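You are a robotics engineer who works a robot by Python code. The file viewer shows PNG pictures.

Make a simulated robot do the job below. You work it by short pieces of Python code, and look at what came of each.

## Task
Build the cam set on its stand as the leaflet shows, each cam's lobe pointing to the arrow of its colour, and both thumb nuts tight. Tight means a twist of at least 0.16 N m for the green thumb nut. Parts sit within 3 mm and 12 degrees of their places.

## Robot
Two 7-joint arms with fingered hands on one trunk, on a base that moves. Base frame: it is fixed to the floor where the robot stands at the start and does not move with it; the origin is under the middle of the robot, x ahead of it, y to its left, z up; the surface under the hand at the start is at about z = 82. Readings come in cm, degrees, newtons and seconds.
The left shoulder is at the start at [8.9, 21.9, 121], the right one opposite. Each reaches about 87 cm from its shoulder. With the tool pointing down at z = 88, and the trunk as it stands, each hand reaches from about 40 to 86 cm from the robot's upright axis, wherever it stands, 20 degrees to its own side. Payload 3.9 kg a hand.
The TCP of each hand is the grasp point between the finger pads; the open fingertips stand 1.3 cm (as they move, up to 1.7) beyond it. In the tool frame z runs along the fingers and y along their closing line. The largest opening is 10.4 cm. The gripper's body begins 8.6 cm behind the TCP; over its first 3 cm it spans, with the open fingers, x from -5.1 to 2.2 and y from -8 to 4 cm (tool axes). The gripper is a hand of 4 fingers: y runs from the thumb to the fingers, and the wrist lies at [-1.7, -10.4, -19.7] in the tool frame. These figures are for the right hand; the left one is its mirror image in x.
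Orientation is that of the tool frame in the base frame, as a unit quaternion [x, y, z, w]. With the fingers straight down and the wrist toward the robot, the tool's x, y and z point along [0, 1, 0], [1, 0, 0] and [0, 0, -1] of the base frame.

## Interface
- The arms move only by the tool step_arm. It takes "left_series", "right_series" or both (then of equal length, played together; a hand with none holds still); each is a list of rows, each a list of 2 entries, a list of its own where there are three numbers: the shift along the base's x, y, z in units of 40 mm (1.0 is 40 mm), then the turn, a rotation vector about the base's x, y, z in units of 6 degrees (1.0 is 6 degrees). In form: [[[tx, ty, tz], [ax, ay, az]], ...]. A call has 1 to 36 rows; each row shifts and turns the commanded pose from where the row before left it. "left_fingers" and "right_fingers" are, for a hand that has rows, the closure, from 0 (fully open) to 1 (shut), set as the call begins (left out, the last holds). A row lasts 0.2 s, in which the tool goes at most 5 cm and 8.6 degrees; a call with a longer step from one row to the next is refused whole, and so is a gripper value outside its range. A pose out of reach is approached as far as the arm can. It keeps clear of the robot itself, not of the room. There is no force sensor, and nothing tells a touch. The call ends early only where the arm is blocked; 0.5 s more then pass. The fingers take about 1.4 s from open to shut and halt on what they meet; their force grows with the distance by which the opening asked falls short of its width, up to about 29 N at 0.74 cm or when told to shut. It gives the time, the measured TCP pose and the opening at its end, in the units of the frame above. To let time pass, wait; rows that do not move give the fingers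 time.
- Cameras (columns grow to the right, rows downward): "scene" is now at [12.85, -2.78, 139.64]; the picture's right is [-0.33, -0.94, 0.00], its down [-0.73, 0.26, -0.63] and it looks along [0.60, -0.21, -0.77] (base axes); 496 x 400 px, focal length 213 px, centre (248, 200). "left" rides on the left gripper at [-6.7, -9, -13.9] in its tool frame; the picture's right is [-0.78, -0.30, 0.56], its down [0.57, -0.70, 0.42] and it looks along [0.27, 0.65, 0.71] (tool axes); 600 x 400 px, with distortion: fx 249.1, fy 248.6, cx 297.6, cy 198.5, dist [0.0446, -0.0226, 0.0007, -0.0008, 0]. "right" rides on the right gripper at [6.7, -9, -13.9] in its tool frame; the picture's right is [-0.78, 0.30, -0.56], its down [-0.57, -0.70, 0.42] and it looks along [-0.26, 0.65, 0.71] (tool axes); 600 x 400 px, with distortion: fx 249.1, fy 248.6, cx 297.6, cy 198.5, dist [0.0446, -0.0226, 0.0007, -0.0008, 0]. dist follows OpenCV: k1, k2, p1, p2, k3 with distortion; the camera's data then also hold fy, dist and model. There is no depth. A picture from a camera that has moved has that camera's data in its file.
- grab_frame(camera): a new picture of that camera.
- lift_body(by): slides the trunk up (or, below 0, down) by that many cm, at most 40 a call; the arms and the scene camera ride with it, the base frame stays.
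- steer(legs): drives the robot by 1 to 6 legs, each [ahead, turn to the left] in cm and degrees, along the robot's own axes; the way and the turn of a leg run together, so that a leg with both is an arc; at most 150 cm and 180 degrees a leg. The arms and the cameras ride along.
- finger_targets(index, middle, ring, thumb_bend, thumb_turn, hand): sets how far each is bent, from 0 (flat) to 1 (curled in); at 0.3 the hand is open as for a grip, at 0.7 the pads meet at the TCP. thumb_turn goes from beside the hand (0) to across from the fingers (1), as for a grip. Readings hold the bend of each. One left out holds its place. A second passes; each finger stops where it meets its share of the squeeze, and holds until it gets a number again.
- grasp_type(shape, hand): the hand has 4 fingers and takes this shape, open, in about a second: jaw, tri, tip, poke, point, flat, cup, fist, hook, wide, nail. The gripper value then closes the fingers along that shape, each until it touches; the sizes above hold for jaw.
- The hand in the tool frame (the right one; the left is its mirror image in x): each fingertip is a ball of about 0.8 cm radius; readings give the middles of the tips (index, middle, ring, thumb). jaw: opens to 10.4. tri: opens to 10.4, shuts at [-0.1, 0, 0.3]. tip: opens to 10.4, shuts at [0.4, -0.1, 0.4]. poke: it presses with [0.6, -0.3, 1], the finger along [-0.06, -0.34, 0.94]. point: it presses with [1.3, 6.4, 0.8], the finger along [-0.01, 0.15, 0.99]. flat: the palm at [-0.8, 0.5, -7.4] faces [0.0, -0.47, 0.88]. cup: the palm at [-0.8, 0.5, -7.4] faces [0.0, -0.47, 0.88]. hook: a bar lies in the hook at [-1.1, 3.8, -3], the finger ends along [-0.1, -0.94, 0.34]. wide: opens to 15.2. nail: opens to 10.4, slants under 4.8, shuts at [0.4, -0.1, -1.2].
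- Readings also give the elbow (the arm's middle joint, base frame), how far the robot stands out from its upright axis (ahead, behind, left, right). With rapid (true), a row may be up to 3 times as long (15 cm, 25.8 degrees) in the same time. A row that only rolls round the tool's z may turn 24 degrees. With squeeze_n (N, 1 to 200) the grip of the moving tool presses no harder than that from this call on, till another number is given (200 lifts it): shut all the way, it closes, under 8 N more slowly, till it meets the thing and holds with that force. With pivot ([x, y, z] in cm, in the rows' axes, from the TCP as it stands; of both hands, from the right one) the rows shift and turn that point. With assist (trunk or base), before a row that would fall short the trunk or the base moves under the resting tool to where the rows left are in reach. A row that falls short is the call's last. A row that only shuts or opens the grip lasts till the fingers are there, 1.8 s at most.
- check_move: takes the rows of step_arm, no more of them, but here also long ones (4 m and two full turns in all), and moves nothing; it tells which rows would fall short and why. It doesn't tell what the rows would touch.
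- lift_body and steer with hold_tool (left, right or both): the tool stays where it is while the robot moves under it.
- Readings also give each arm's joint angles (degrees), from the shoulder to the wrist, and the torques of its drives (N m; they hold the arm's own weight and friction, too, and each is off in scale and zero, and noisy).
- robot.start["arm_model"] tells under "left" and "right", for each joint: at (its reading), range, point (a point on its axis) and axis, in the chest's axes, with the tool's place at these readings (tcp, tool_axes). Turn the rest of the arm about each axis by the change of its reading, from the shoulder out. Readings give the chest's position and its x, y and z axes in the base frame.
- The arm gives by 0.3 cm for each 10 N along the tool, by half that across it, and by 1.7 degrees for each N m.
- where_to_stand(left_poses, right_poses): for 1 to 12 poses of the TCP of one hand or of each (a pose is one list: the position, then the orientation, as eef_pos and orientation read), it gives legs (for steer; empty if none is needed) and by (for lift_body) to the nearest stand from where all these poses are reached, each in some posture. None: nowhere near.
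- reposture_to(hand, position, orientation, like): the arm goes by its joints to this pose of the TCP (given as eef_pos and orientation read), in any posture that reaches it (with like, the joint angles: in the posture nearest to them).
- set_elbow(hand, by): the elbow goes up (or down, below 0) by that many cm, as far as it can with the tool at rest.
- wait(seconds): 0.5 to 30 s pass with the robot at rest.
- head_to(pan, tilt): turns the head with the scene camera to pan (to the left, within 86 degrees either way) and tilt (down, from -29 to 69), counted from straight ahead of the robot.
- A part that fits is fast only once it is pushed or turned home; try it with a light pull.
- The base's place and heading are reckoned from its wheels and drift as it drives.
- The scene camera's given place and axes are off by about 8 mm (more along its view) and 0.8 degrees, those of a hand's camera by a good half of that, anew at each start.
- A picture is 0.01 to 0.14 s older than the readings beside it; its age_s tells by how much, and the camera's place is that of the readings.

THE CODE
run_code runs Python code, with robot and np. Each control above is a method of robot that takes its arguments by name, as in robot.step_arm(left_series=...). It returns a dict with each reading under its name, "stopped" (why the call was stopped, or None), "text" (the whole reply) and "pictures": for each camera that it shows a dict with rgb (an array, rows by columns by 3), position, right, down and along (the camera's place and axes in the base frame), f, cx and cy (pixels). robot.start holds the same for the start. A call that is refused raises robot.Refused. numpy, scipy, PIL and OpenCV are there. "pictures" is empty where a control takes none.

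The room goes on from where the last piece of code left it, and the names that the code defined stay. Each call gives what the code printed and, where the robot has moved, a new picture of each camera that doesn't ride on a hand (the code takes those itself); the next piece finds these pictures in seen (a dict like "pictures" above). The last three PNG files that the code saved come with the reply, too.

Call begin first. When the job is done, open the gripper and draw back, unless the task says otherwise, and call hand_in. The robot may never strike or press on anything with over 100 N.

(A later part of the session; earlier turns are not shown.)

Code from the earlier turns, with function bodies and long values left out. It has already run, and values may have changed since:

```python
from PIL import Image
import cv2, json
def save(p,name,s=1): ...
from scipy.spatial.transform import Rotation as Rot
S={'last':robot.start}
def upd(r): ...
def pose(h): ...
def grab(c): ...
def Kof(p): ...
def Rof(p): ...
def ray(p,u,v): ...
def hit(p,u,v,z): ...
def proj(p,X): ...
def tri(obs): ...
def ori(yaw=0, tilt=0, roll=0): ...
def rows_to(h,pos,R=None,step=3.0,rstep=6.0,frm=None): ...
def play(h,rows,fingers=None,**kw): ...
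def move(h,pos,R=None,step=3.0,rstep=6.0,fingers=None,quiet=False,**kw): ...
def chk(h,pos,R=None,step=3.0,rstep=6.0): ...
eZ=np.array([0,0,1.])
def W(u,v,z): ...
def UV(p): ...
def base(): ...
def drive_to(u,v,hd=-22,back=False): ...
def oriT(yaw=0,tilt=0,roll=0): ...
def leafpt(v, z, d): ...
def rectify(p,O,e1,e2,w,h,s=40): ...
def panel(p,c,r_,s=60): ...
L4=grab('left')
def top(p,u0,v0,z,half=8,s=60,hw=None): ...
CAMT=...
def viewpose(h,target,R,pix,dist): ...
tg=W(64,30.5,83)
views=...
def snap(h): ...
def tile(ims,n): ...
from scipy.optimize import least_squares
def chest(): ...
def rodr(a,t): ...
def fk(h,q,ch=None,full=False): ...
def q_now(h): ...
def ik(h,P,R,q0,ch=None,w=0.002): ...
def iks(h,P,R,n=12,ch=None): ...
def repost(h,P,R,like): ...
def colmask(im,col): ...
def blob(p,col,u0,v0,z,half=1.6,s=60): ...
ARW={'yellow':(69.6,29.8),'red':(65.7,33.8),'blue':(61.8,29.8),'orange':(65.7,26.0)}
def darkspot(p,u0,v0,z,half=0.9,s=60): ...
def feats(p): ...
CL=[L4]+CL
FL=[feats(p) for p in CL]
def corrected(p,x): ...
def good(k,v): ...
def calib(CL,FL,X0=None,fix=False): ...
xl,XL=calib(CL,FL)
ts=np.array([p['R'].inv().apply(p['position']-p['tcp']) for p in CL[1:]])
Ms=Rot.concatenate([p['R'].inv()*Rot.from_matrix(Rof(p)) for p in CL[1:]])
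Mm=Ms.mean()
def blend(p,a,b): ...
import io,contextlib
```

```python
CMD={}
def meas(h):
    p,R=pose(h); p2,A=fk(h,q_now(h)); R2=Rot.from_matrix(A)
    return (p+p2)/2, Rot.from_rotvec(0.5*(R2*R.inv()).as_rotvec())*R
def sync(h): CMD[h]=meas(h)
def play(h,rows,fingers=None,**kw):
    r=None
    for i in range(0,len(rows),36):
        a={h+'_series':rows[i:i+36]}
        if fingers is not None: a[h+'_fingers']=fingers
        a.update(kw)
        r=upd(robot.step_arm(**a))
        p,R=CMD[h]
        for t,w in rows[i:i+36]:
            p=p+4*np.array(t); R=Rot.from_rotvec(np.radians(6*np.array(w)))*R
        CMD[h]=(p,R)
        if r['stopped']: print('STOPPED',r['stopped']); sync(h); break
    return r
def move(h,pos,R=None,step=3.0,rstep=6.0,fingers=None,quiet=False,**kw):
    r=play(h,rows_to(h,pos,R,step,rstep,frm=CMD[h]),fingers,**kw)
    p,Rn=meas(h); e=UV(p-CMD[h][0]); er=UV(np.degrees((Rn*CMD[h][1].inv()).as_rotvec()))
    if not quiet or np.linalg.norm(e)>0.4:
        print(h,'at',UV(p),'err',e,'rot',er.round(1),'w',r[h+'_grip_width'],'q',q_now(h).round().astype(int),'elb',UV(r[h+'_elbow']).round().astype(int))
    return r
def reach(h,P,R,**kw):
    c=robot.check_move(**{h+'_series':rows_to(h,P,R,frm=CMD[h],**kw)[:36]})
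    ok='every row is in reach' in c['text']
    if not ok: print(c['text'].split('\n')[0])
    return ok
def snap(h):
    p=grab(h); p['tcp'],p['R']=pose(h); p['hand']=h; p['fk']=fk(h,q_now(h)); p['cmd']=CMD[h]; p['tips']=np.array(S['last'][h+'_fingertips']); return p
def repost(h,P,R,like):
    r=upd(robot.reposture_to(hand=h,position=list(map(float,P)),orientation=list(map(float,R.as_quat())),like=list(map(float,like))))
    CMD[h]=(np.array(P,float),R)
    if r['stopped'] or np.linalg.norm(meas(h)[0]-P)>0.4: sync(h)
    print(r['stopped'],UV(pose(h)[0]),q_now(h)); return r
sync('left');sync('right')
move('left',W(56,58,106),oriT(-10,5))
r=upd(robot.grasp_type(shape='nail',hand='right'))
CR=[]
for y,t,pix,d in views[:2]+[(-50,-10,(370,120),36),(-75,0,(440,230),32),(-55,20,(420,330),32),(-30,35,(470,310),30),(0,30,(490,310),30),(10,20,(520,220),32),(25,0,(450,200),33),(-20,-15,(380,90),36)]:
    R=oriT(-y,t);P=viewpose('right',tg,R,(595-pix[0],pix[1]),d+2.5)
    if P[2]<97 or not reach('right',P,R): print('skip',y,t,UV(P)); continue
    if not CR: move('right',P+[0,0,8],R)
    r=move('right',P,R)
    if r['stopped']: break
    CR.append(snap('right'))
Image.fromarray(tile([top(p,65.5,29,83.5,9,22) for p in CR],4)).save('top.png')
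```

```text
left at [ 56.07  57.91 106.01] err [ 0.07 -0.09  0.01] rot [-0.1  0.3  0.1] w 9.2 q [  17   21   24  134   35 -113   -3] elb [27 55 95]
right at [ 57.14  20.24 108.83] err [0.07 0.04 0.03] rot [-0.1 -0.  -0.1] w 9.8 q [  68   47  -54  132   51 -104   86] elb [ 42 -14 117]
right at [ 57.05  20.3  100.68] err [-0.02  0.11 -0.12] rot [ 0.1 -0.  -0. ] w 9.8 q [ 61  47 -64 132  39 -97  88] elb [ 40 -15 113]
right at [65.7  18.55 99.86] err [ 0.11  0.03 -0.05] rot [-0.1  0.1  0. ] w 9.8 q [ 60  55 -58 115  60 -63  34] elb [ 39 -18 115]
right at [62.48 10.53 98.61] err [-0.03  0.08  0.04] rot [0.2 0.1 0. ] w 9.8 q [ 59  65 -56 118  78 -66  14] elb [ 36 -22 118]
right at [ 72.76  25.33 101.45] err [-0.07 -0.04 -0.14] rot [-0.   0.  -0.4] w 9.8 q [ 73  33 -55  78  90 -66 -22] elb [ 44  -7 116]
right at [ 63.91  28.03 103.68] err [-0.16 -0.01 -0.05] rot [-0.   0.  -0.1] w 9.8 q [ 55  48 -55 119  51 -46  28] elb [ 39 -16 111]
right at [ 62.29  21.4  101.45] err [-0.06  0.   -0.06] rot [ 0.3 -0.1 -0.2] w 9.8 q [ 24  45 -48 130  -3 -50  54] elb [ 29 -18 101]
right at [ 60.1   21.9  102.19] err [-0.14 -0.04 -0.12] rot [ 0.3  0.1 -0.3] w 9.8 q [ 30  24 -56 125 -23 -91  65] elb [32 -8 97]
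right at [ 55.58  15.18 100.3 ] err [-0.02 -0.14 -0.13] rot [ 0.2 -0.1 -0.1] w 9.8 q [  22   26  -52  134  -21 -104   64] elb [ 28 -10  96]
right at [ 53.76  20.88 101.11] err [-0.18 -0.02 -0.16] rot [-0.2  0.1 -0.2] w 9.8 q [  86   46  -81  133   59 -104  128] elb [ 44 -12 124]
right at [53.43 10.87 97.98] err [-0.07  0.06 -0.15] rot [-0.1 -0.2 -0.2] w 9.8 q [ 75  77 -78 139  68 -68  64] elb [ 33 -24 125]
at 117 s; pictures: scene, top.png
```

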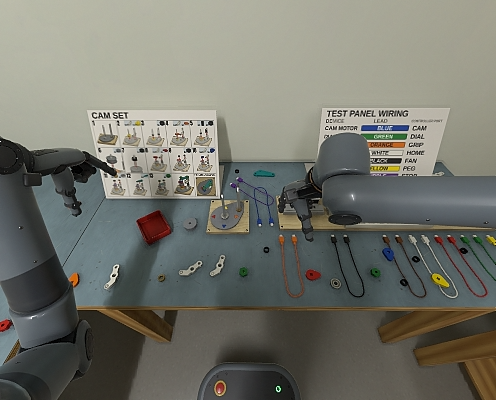

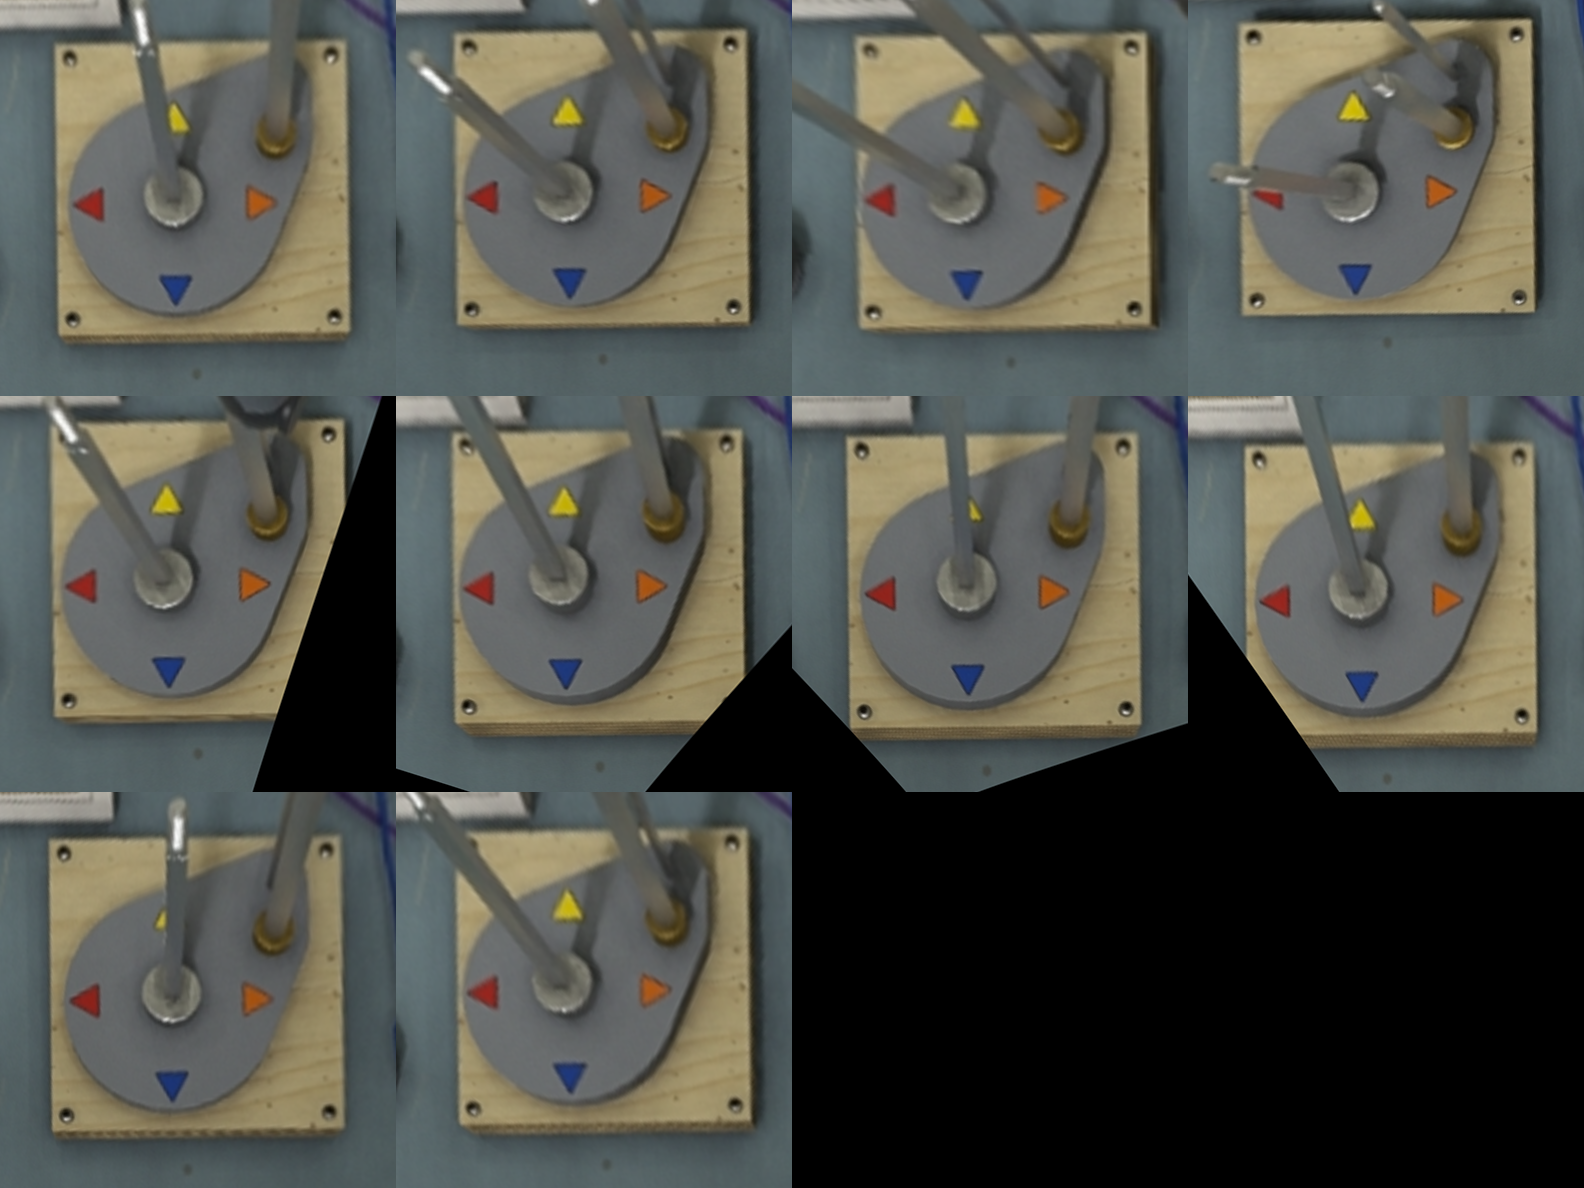

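```python
ts=np.array([p['R'].inv().apply(p['position']-p['tcp']) for p in CR])
Ms=Rot.concatenate([p['R'].inv()*Rot.from_matrix(Rof(p)) for p in CR])
print(ts.mean(0),ts.std(0)); Mm=Ms.mean(); print(np.degrees((Ms*Mm.inv()).as_rotvec()).std(0))
CAMT['right']=(ts.mean(0),Mm.as_matrix())
def feats(p,z=83.6):
    o={}
    for c,(u,v) in ARW.items():
        b=blob(p,c,u,v,z,half=2)
        if b: o[c]=(proj(p,b[0])[0],b[1]*1.03,UV(b[0]))
    b=darkspot(p,58.3,29.6,81.6,half=1.1)
    if b: o['spot']=(proj(p,b[0])[0],b[1],UV(b[0]))
    return o
ARW={'yellow':(69.2,30.4),'red':(65.3,34.2),'blue':(61.6,30.4),'orange':(65.4,26.6)}
FR=[feats(p) for p in CR]
for f in FR: print({k:round(float(v[1]),2) for k,v in f.items()})
def srcs(p):
    t,M=CAMT[p['hand']]; Mr=Rot.from_matrix(M); o={}
    o['cam']=(np.array(p['position']),Rot.from_matrix(Rof(p)))
    o['tcp']=(p['tcp']+p['R'].apply(t),p['R']*Mr)
    if 'fk' in p:
        R=Rot.from_matrix(p['fk'][1]); o['fk']=(p['fk'][0]+R.apply(t),R*Mr)
        o['cmd']=(p['cmd'][0]+p['cmd'][1].apply(t),p['cmd'][1]*Mr)
    return o
def mix(p,w):
    o=srcs(p); ks=[k for k in w if k in o]; ww=np.array([w[k] for k in ks],float); ww/=ww.sum()
    q=dict(p); q['position']=sum(a*o[k][0] for a,k in zip(ww,ks))
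    R=Rot.concatenate([o[k][1] for k in ks]).mean(weights=ww)
    q['right'],q['down'],q['along']=R.as_matrix().T; return q
for w in [dict(cam=1),dict(tcp=1),dict(fk=1),dict(cmd=1),dict(cam=1,tcp=1,fk=1),dict(cam=1,tcp=1,fk=1,cmd=1),dict(cam=1,tcp=1,fk=1,cmd=3)]:
    s=io.StringIO()
    with contextlib.redirect_stdout(s): calib([mix(p,w) for p in CR],FR)
    print(w,s.getvalue().split('\n')[:2])
```

```text
[  6.76  -8.95 -13.93] [0.1  0.06 0.09]
[0.1  0.08 0.08]
{'yellow': 0.6, 'red': 0.82, 'blue': 0.84, 'orange': 0.82, 'spot': 0.66}
{'yellow': 0.81, 'red': 0.8, 'blue': 0.86, 'orange': 0.81, 'spot': 0.14}
{'yellow': 0.81, 'red': 0.77, 'blue': 0.82, 'orange': 0.82, 'spot': 0.15}
{'yellow': 0.81, 'red': 0.51, 'blue': 0.84, 'orange': 0.84, 'spot': 0.19}
{'yellow': 0.81, 'red': 0.82, 'blue': 0.86, 'orange': 0.85, 'spot': 0.18}
{'yellow': 0.81, 'red': 0.81, 'blue': 0.85, 'orange': 0.85, 'spot': 0.18}
{'yellow': 0.25, 'red': 0.84, 'blue': 0.88, 'orange': 0.84}
{'yellow': 0.75, 'red': 0.82, 'blue': 0.85, 'orange': 0.83, 'spot': 0.84}
{'yellow': 0.22, 'red': 0.83, 'blue': 0.85, 'orange': 0.82, 'spot': 0.77}
{'yellow': 0.83, 'red': 0.82, 'blue': 0.83, 'orange': 0.82, 'spot': 0.14}
{'cam': 1} ['rms 0.42854682801563676 x [-0.38 -0.61 -0.52 -0.06  0.52  0.03] sd [0.2  0.15 0.08 0.21 0.35 0.17]', 'yellow [69.04 30.63 84.11]']
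{'tcp': 1} ['rms 0.35967110614841336 x [ 0.17 -0.29 -0.32  0.18 -0.4   0.51] sd [0.13 0.11 0.06 0.15 0.24 0.11]', 'yellow [68.94 30.51 84.16]']
{'fk': 1} ['rms 0.3471780270181353 x [ 0.03 -0.42 -0.54 -0.1   0.23  0.35] sd [0.13 0.12 0.06 0.16 0.22 0.1 ]', 'yellow [69.06 30.45 84.08]']
{'cmd': 1} ['rms 0.4778965156114763 x [-0.45 -0.44 -0.67 -0.33  1.07  0.4 ] sd [0.2  0.16 0.09 0.22 0.35 0.15]', 'yellow [69.28 30.43 83.85]']
{'cam': 1, 'tcp': 1, 'fk': 1} ['rms 0.1663746109021392 x [-0.07 -0.45 -0.46 -0.01  0.12  0.29] sd [0.05 0.05 0.02 0.06 0.09 0.04]', 'yellow [69.01 30.53 84.11]']
{'cam': 1, 'tcp': 1, 'fk': 1, 'cmd': 1} ['rms 0.15605324688873068 x [-0.18 -0.43 -0.51 -0.06  0.38  0.33] sd [0.05 0.04 0.02 0.06 0.09 0.04]', 'yellow [69.07 30.51 84.06]']
{'cam': 1, 'tcp': 1, 'fk': 1, 'cmd': 3} ['rms 0.23762250371551966 x [-0.28 -0.43 -0.57 -0.13  0.63  0.35] sd [0.08 0.07 0.04 0.1  0.15 0.07]', 'yellow [69.14 30.49 84.  ]']
at 117 s; pictures: none, as the robot has not moved
```

```python
WM=dict(cam=1,tcp=1,fk=1,cmd=0.6)
xr,XR=calib([mix(p,WM) for p in CR],FR)
XC={'left':xl,'right':xr}
def cal(p,w=None): return corrected(mix(p,WM if w is None else w),XC[p['hand']])
SV={}
for name,(u,v,y) in dict(a=(50,10,0),b=(47,-5,0),c=(49,-22,0),d=(50,-40,-20)).items():
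    R=oriT(y,0);P=viewpose('right',W(u,v,82),R,(150,250),29)
    if not reach('right',P,R): print(name,UV(P)); continue
    r=move('right',P,R); SV[name]=snap('right')
ims=[top(cal(SV[n]),50,v,82.3,12,30,hw=16) for n,v in (('a',10),('b',-5),('c',-22),('d',-40)) if n in SV]
Image.fromarray(tile(ims,2)).save('top.png')
save(SV['a'],'ra.png',2)
```

```text
rms 0.14672667962676145 x [-0.14 -0.44 -0.49 -0.04  0.29  0.32] sd [0.05 0.04 0.02 0.06 0.08 0.04]
yellow [69.05 30.51 84.07]
red [65.31 34.25 84.03]
blue [61.55 30.49 84.05]
orange [65.32 26.74 84.06]
spot [58.21 29.71 82.  ]
[-0.2 -0.1 -0.2 -0.  -0.2  0.  -0.1 -0.1  0.  -0.1 -0.2 -0.1 -0.2 -0.1 -0.1 -0.1  0.2 -0.   0.4 -0.   0.2  0.   0.1 -0.1  0.1 -0.   0.2 -0.   0.2
 -0.1  0.1  0.  -0.2  0.1 -0.2  0.3 -0.3  0.1 -0.1  0.  -0.   0.1  0.2 -0.   0.2  0.2  0.1  0.2  0.2  0.1  0.1  0.1 -0.1 -0.1  0.  -0.1 -0.  -0.2
  0.  -0.1  0.2 -0.1  0.1 -0.1  0.   0.   0.1  0.   0.2  0.1 -0.2  0.  -0.1 -0.1 -0.3 -0.  -0.2  0.1 -0.3 -0.  -0.1 -0.2 -0.2 -0.   0.1  0.1]
right at [50.71  1.3  95.82] err [-0.21 -0.08 -0.06] rot [ 0.4  0.2 -0.2] w 9.8 q [  -3    6  -15  144   -4 -104   14] elb [16 -3 91]
right hand would fall short: row 2, 3, 4, 5, 6 (row 2: the arm would meet the robot's body; short by 1.1 cm and 0.0 degrees; another posture of the arm reaches the last pose; with assist the robot looks for a place from which the rows are in reach)
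b [ 47.92 -13.62  95.88]
right at [ 49.88 -30.61  95.85] err [-0.04  0.01 -0.02] rot [0.3 0.2 0.1] w 9.8 q [   1   26   40  120   41 -100  -17] elb [ 18 -15  95]
right at [ 47.92 -48.37  95.79] err [ 0.    0.05 -0.08] rot [-0.   0.2  0.1] w 9.8 q [  6  40  50  91  37 -90 -18] elb [ 20 -21  99]
at 127 s; pictures: scene, top.png, ra.png
```

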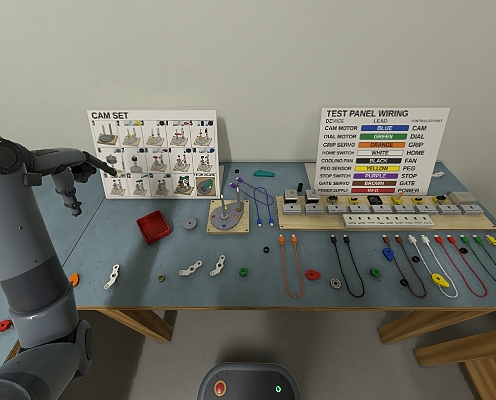

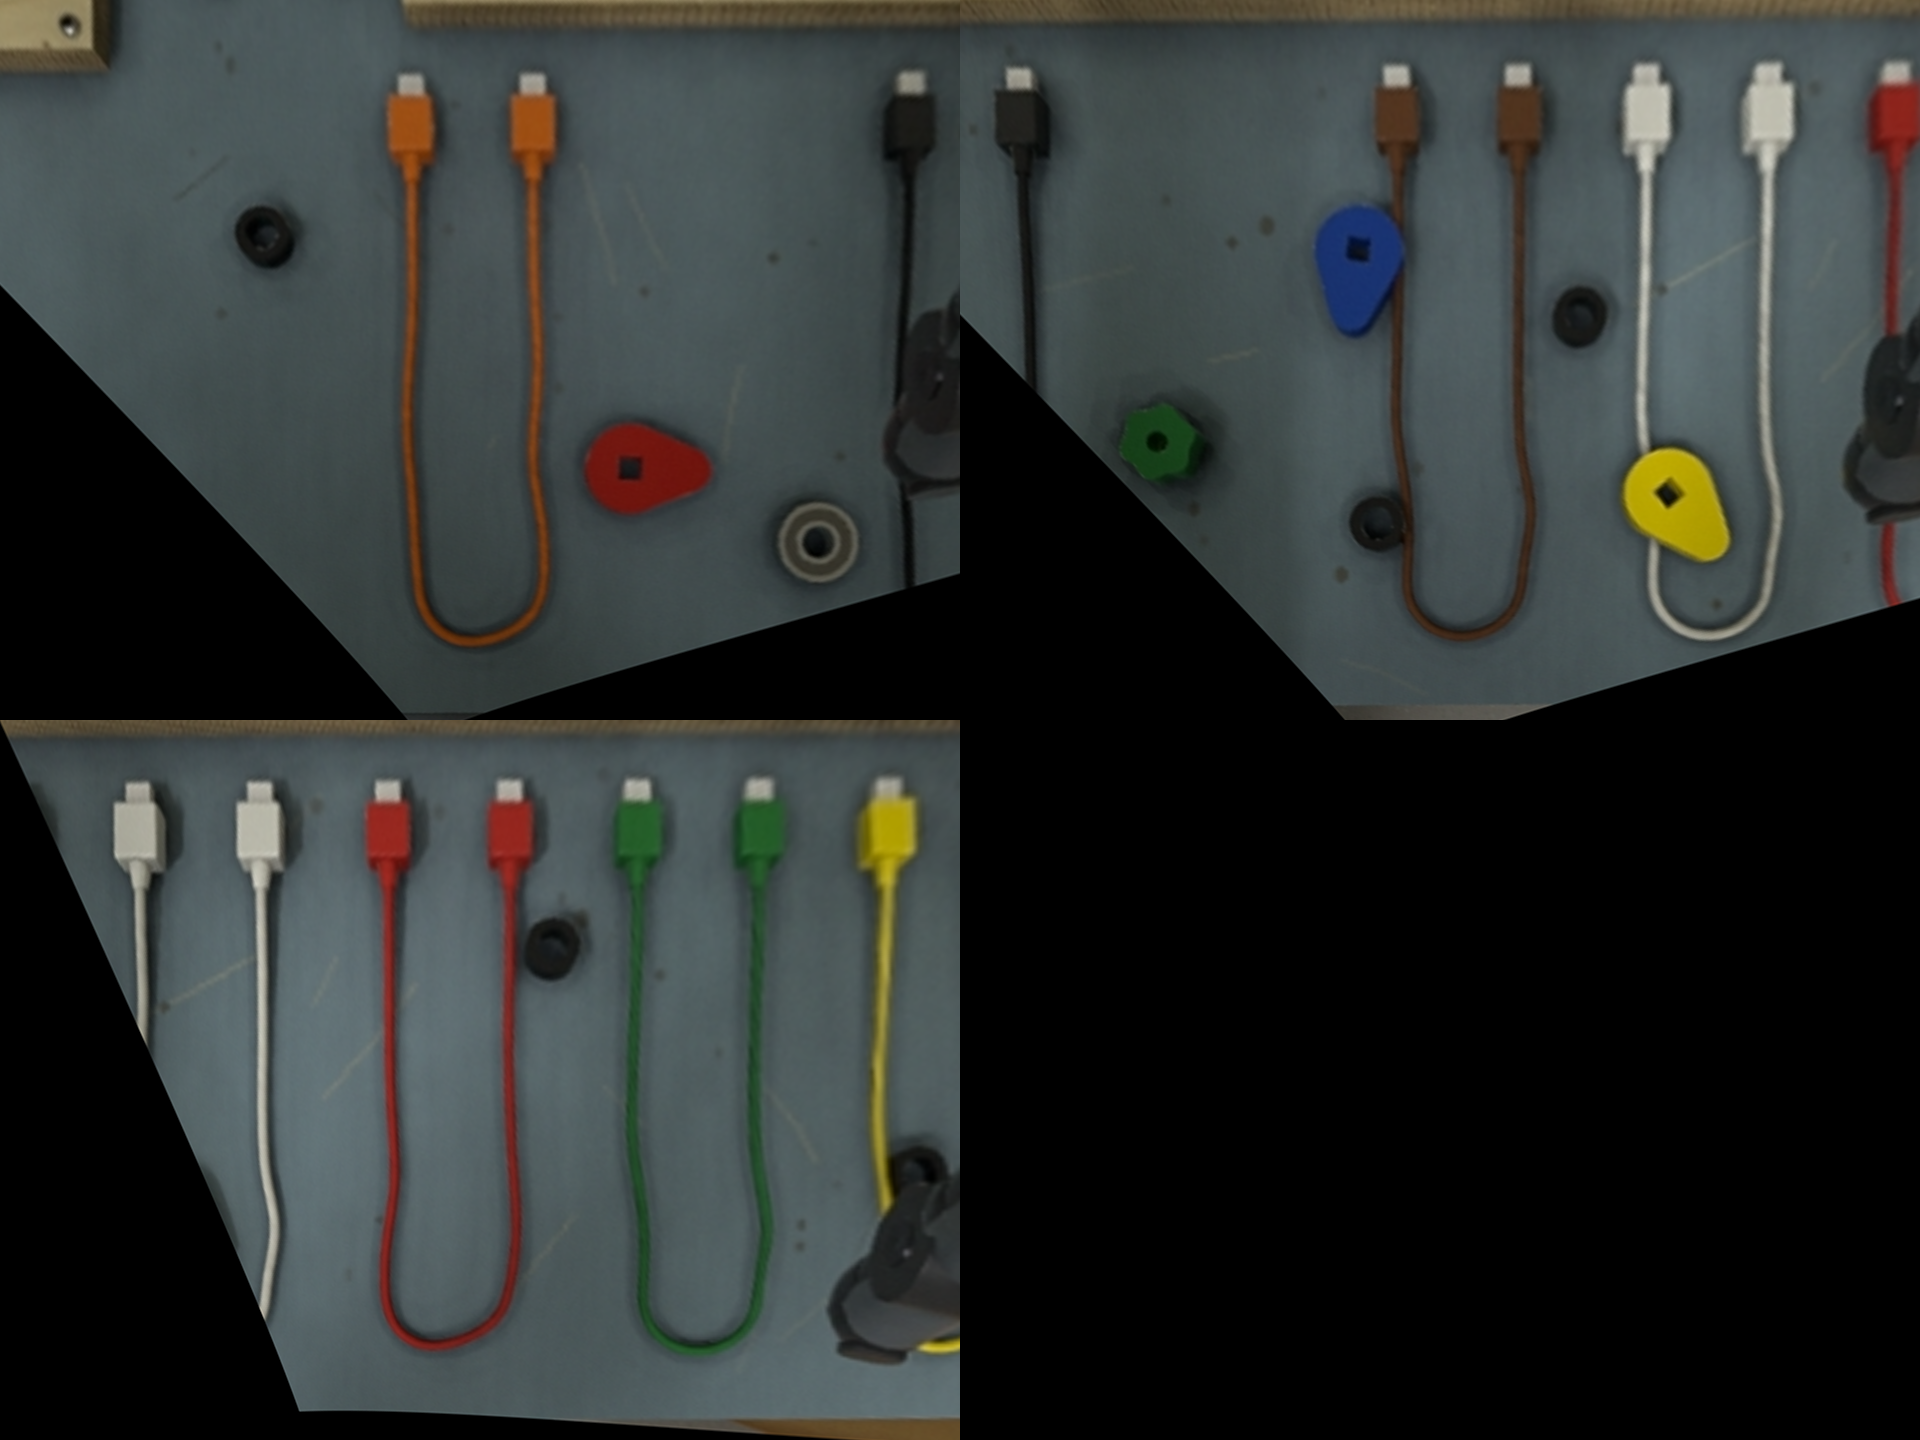

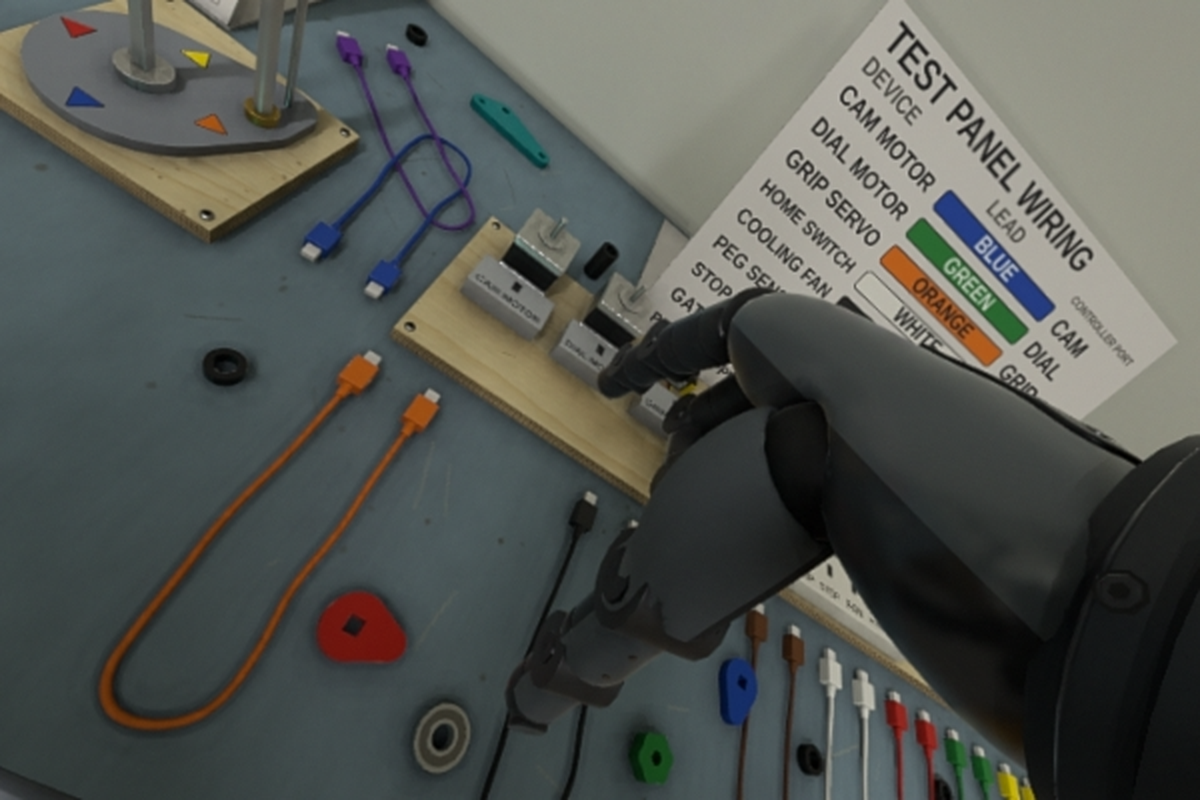

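```python
move('right',W(56,-12,106),oriT(10,0))
CL2=[]
for y,t,pix,d in [views[0],views[1],(-50,-10,(370,120),36),views[2],views[8],views[5],views[4],(10,10,(520,220),33),views[3],(-20,-15,(380,90),36)]:
    R=oriT(y,t);P=viewpose('left',tg,R,pix,d+2.5)
    if P[2]<97 or not reach('left',P,R): print('skip',y,t,UV(P)); continue
    r=move('left',P,R,quiet=True)
    if r['stopped']: break
    CL2.append(snap('left'))
FL2=[feats(p) for p in CL2]
xl,XL=calib([mix(p,WM) for p in CL2],FL2)
XC['left']=xl
for name,(u,v,y) in dict(e=(48,30,-10),f=(48,45,0),g=(47,64,10),h=(62,45,0)).items():
    R=oriT(y,0);P=viewpose('left',W(u,v,82),R,(450,250),29)
    if not reach('left',P,R): print(name,UV(P)); continue
    r=move('left',P,R); SV[name]=snap('left')
ims=[top(cal(SV[n]),u,v,82.6,9,35,hw=12) for n,u,v in (('e',48,30),('f',48,42),('g',48,63),('h',62,43)) if n in SV]
Image.fromarray(tile(ims,2)).save('top.png')
```

```text
right at [ 55.96 -11.97 105.88] err [-0.04  0.03 -0.12] rot [-0.2  0.2 -0.2] w 9.8 q [   9   46   15  134   53 -101   17] elb [ 22 -22 101]
rms 0.23802503489461443 x [-0.44  0.29 -0.15 -0.17  0.07  0.07] sd [0.07 0.07 0.04 0.1  0.13 0.06]
yellow [68.97 30.6  83.94]
red [65.22 34.26 83.84]
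blue [61.5  30.45 83.82]
orange [65.32 26.72 83.78]
spot [58.18 29.67 81.81]
[-0.3  0.1 -0.4 -0.  -0.3 -0.1  0.1  0.1  0.1  0.   0.2 -0.  -0.1  0.   0.  -0.3  0.1 -0.3  0.2 -0.2 -0.1 -0.1 -0.2  0.2 -0.8  0.  -0.9  0.   0.2
  0.2  0.1 -0.   0.3  0.   0.2  0.2 -0.1 -0.1  0.2  0.1  0.5  0.2  0.3  0.2 -0.1  0.  -0.4 -0.2 -0.6 -0.3 -0.5 -0.2 -0.  -0.1  0.1  0.   0.1 -0.1
  0.3 -0.2 -0.   0.2  0.1  0.1  0.2  0.1  0.   0.1  0.1  0.   0.2  0.   0.   0.1  0.1  0.2 -0.2  0.1 -0.1 -0.1  0.   0. ]
left at [50.75 38.64 95.86] err [ 0.08  0.   -0.09] rot [-0.   0.   0.4] w 9.2 q [  -2    6  -20  144   -2 -104   11] elb [17 46 91]
left hand would fall short: row 2, 3, 4, 5, 6 (row 2: the arm would meet the robot's body; short by 0.3 cm and 0.0 degrees; another posture of the arm reaches the last pose; with assist the robot looks for a place from which the rows are in reach)
f [49.14 53.97 95.95]
left hand would fall short: row 2, 3, 4, 5, 6, 7, 8, 9, 10, 11, 12 (row 2: the arm would meet the robot's body; short by 1.5 cm and 1.0 degrees; another posture of the arm reaches the last pose; with assist the robot looks for a place from which the rows are in reach)
g [46.56 73.03 95.95]
left at [63.14 53.82 95.89] err [ 0.   -0.15 -0.06] rot [-0.2  0.2 -0. ] w 9.2 q [ 14  19   5 119  18 -96   8] elb [25 54 94]
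at 161 s; pictures: scene, top.png
```

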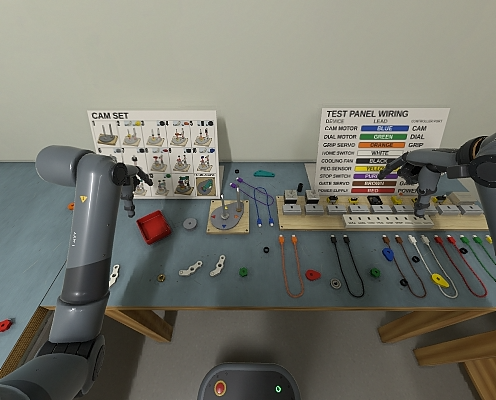

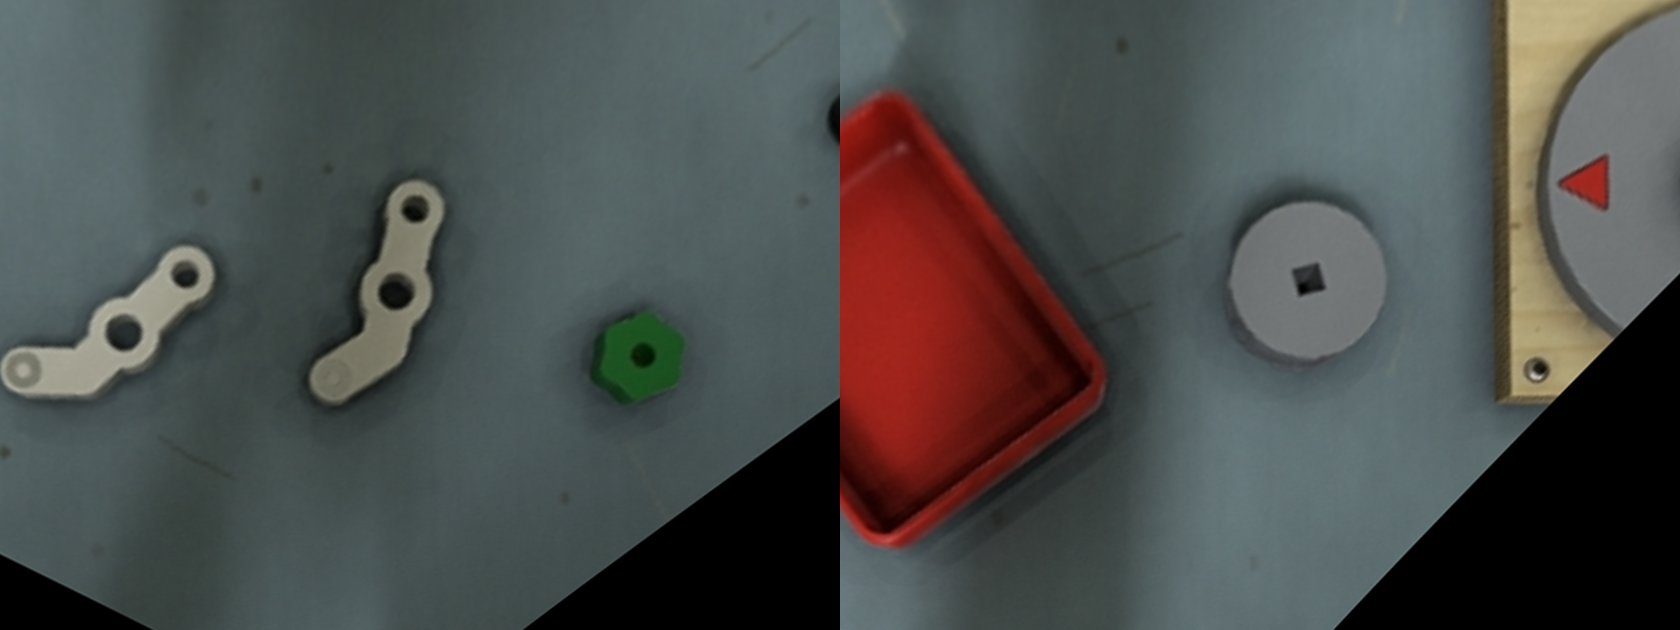

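```python
def arrows(c):  # c: u,v,z,angle,radius
    a=np.radians(c[3]); return np.array([W(c[0]+c[4]*np.cos(a+k*np.pi/2),c[1]+c[4]*np.sin(a+k*np.pi/2),c[2]) for k in range(4)])
names=['yellow','red','blue','orange','spot']
data=[(mix(p,WM),F,'left',1) for p,F in zip(CL2,FL2)]+[(mix(p,WM),F,'right',1) for p,F in zip(CR,FR)]+[(mix(p,WM),F,'left',.5) for p,F in zip(CL[1:],FL[1:])]
def f(z):
    X=np.vstack([arrows(z[12:17]),W(*z[17:20])]);res=[]
    for p,F,h,w in data:
        pr=proj(corrected(p,z[:6] if h=='left' else z[6:12]),X)
        for i,k in enumerate(names):
            if k in F and good(k,F[k]): res+=list(w*(pr[i]-F[k][0]))
    return np.r_[res,z[:12]*0.5]
s=least_squares(f,np.r_[xl,xr,65.3,30.5,84,0,3.75,58.2,29.7,82],loss='soft_l1',f_scale=0.4)
print(s.x,np.sqrt(np.mean(s.fun[:-12]**2)))
XC={'left':s.x[:6],'right':s.x[6:12]}; STAND=s.x[12:17].copy()
def sideview(p,c,z0,z1,hw=5,s=50):
    d=np.array(c)-p['position']; d[2]=0; d/=np.linalg.norm(d); e1=np.array([d[1],-d[0],0])
    return rectify(p,np.array([c[0],c[1],z1])-hw*e1,e1,-eZ,2*hw,z1-z0,s)
cA=W(STAND[0],STAND[1],0); cB=W(68.0,26.0,0)
ims=[sideview(cal(p),cA,82,97,2.5,60) for p in (CL2[4],CL2[5],CL2[6],CR[5],CR[6])]
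ims2=[sideview(cal(p),cB,82,97,2.5,60) for p in (CL2[4],CL2[5],CL2[6],CR[5],CR[6])]
Image.fromarray(np.hstack(ims)).save('a.png');Image.fromarray(np.hstack(ims2)).save('b.png')
```

```text
[-0.61  0.25 -0.11 -0.09  0.25  0.05 -0.15 -0.36 -0.49 -0.02  0.24  0.36 65.3  30.5  83.95  0.4   3.76 58.19 29.69 81.92] 0.25863224383684974
at 161 s; pictures: a.png, b.png
```

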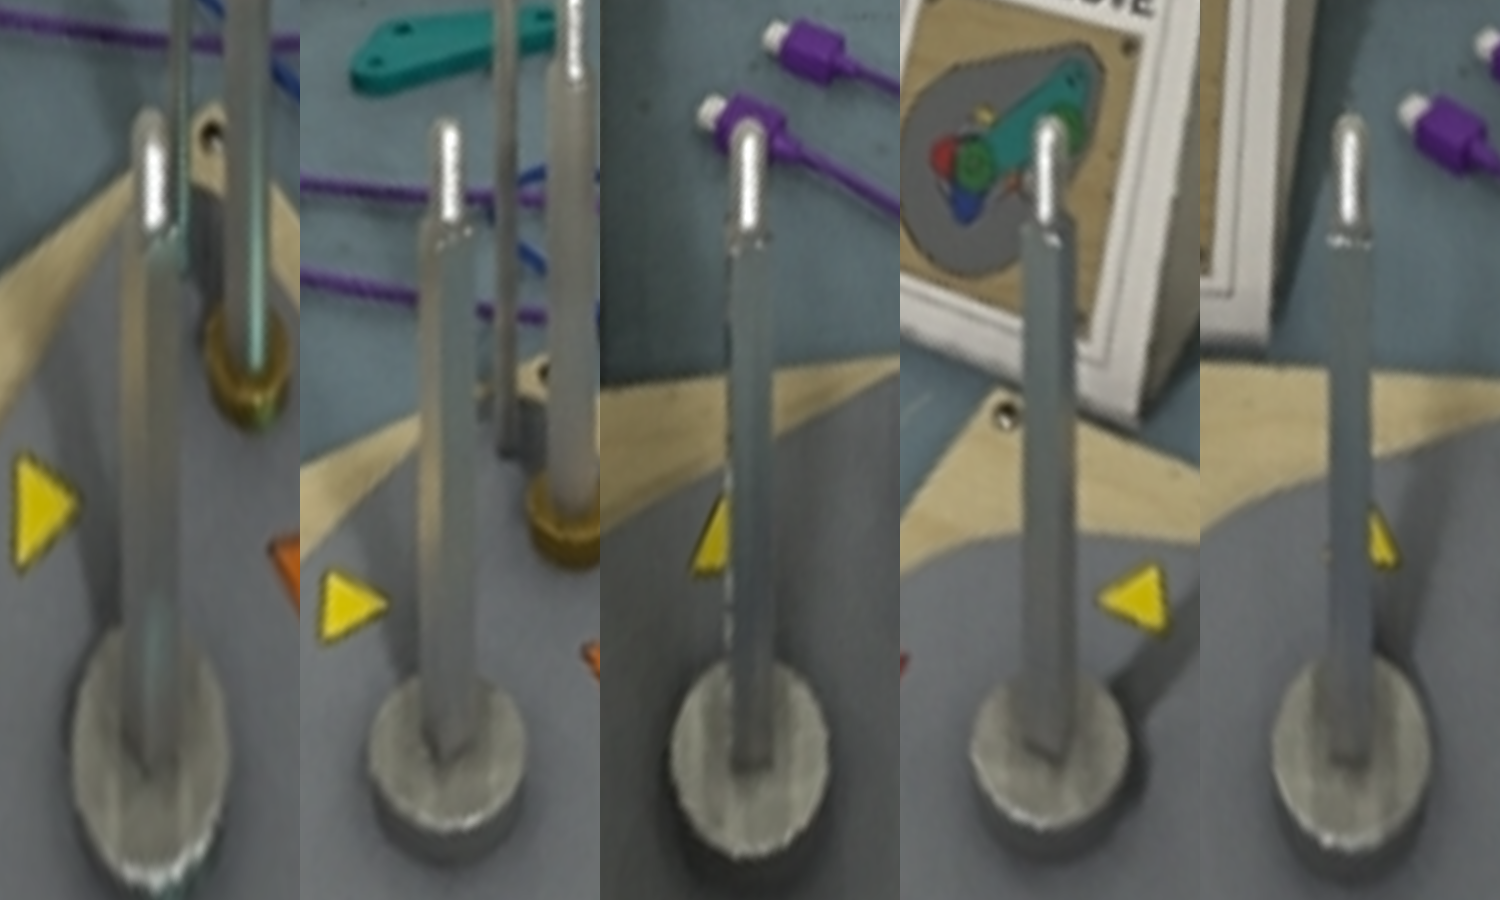

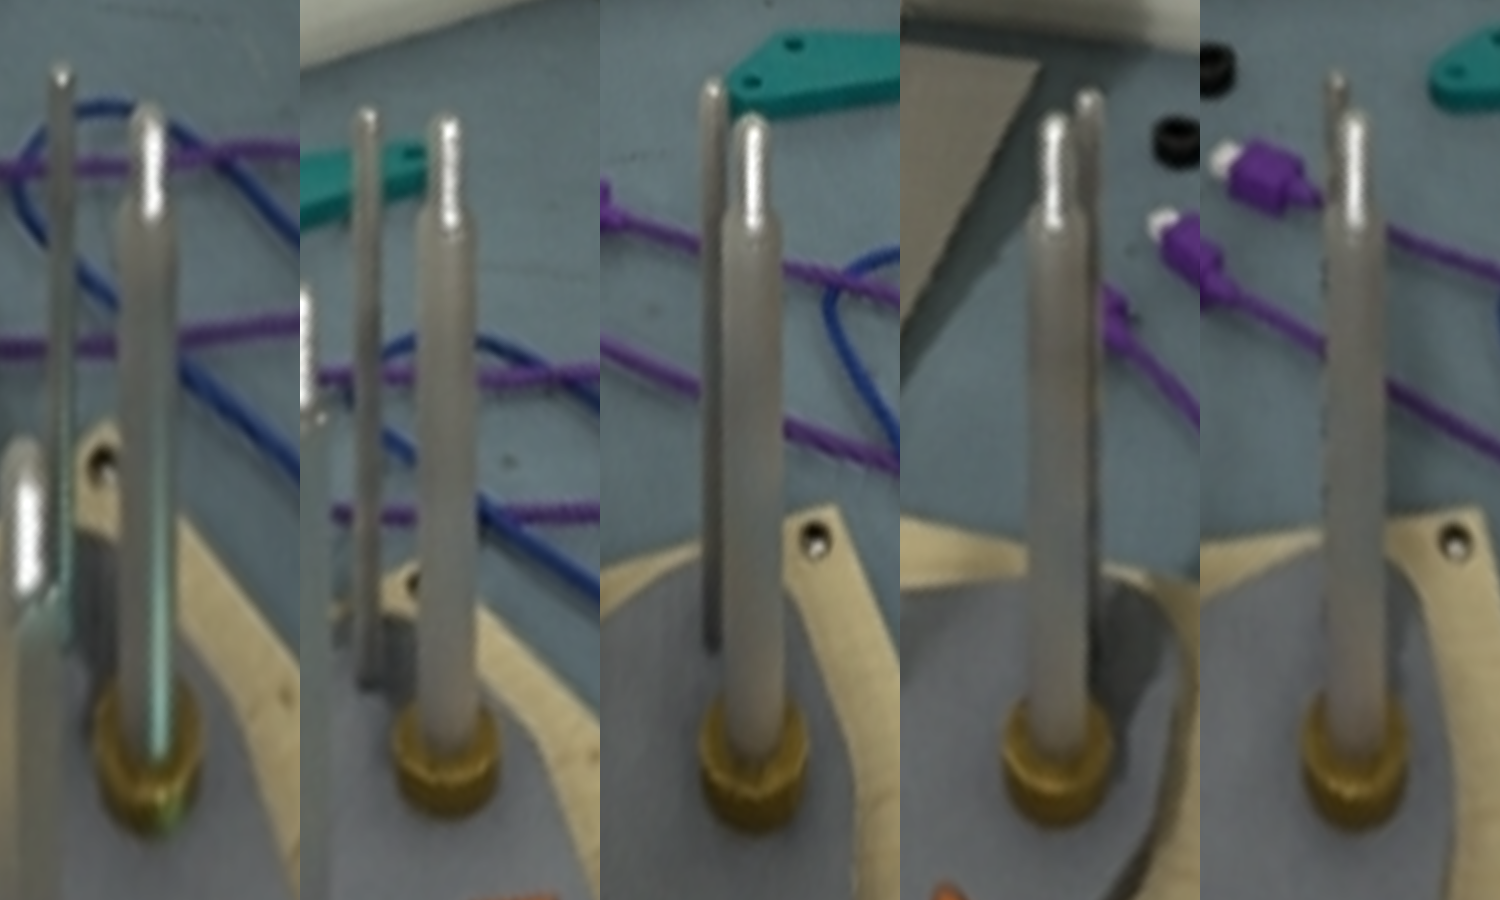

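```python
def drive(legs):
    b0=base(); c0=chest()
    r=upd(robot.steer(legs=legs)); print('drive',r['stopped'],UV([*base()[:2],0]),base()[2])
    sync('left');sync('right'); return r
move('left',W(60,54,104),oriT(-20,10))
drive([[-5,0]])
def obspose(h,target,az,el,dist,pix=None,roll=0):
    # camera looks at target along azimuth az (table frame), el degrees down; tool yaw/tilt solved so that target falls on pix
    if pix is None: pix=(470,290) if h=='left' else (125,290)
    t,M=CAMT[h]; d=np.array([(pix[0]-297.6)/249.1,(pix[1]-198.5)/248.6,1]); d=M@(d/np.linalg.norm(d))
    want=W(np.cos(np.radians(az))*np.cos(np.radians(el)),np.sin(np.radians(az))*np.cos(np.radians(el)),-np.sin(np.radians(el)))
    s=least_squares(lambda x:oriT(x[0],x[1],roll).apply(d)-want,[az,80-el])
    R=oriT(*s.x,roll); return np.array(target)-R.apply(t+d*dist),R,s.x
move('right',W(54,12,100),oriT(30,0))
P,R,x=obspose('left',W(54,12,100),-60,10,22); print(UV(P),x)
reach('left',P,R)
for y in (60,90,110,-30,-50,-70):
    print(y,reach('right',W(54,12,100),oriT(y,0)))
```

```text
left at [ 59.91  53.91 103.85] err [-0.09 -0.09 -0.15] rot [ 0.1 -0.   0.2] w 9.2 q [  14   22   18  130   40 -100   -7] elb [25 56 95]
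drive None [ 3.01 22.24  0.  ] -22.1
right at [ 53.67  12.14 100.16] err [-0.33  0.14  0.16] rot [ 0.2 -0.1 -0.1] w 9.8 q [ 26  38 -26 132  39 -92  27] elb [ 25 -16 100]
[ 57.51  20.96 107.96] [-57.18  71.55]
60 True
90 True
110 True
-30 True
-50 True
-70 True
at 169 s; pictures: scene
```

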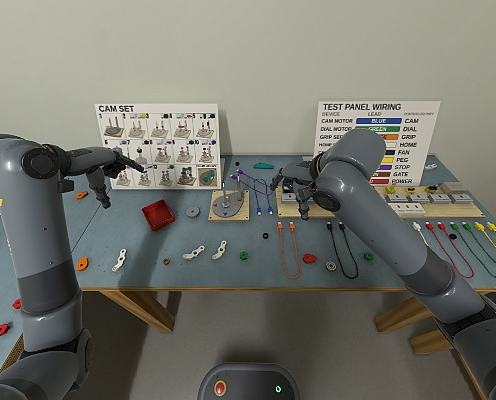

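```python
def shape(h,s):
    r=upd(robot.grasp_type(shape=s,hand=h)); return r
def grip(h,val,n=1,**kw):
    r=play(h,[[[0,0,0],[0,0,0]]]*n,fingers=float(val),**kw); return r
shape('left','fist')
P,R,x=obspose('left',W(54,12,100),-60,5,25); print(UV(P),x)
if reach('left',P,R): move('left',P,R)
ims=[]
for c in (0.3,0.5,0.6,0.7,0.8,0.9,1.0):
    r=grip('right',c)
    print(c,r['right_grip_width'],r['right_bend'],r['right_fingertips'][0],r['right_fingertips'][3])
    p=cal(snap('left')); P,R=meas('right')
    ims.append(rectify(p,P+R.apply([0.4,5,-5]),R.apply([0,-1,0]),R.apply([0,0,1]),10,8,45))
Image.fromarray(tile(ims,3)).save('a.png'); save(p,'left.png',2)
save(grab('right'),'right.png',2)
```

```text
[ 55.66  24.12 107.7 ] [-57.22  76.55]
left at [ 55.43  24.09 107.85] err [-0.23 -0.02  0.15] rot [-0.  -0.1  0. ] w 0.0 q [ -1  12  -6 126 102 -39 -67] elb [13 50 91]
0.3 7.19 [0.46, 0.93, 0.96, 0.44, 0.99] [0.95, 3.82, 0.46] [-0.02, -3.93, 0.27]
0.5 4.3 [0.65, 0.94, 0.96, 0.39, 1.0] [1.02, 2.57, -1.01] [0.1, -2.82, -0.98]
0.6 4.12 [0.65, 0.93, 0.95, 0.42, 1.0] [1.07, 2.63, -1.22] [0.09, -2.89, -1.27]
0.7 3.04 [0.7, 0.93, 0.95, 0.5, 1.0] [0.98, 2.21, -1.23] [0.01, -2.43, -1.3]
0.8 2.06 [0.72, 0.93, 0.95, 0.5, 1.0] [0.93, 1.72, -1.26] [0.01, -1.82, -1.22]
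0.9 1.05 [0.74, 0.93, 0.95, 0.5, 1.0] [0.79, 1.24, -1.23] [0.08, -1.4, -1.26]
1.0 0.0 [0.77, 0.94, 0.96, 0.56, 1.0] [0.74, 0.14, -1.29] [-0.02, -0.57, -1.4]
at 185 s; pictures: scene, a.png, left.png, right.png
```

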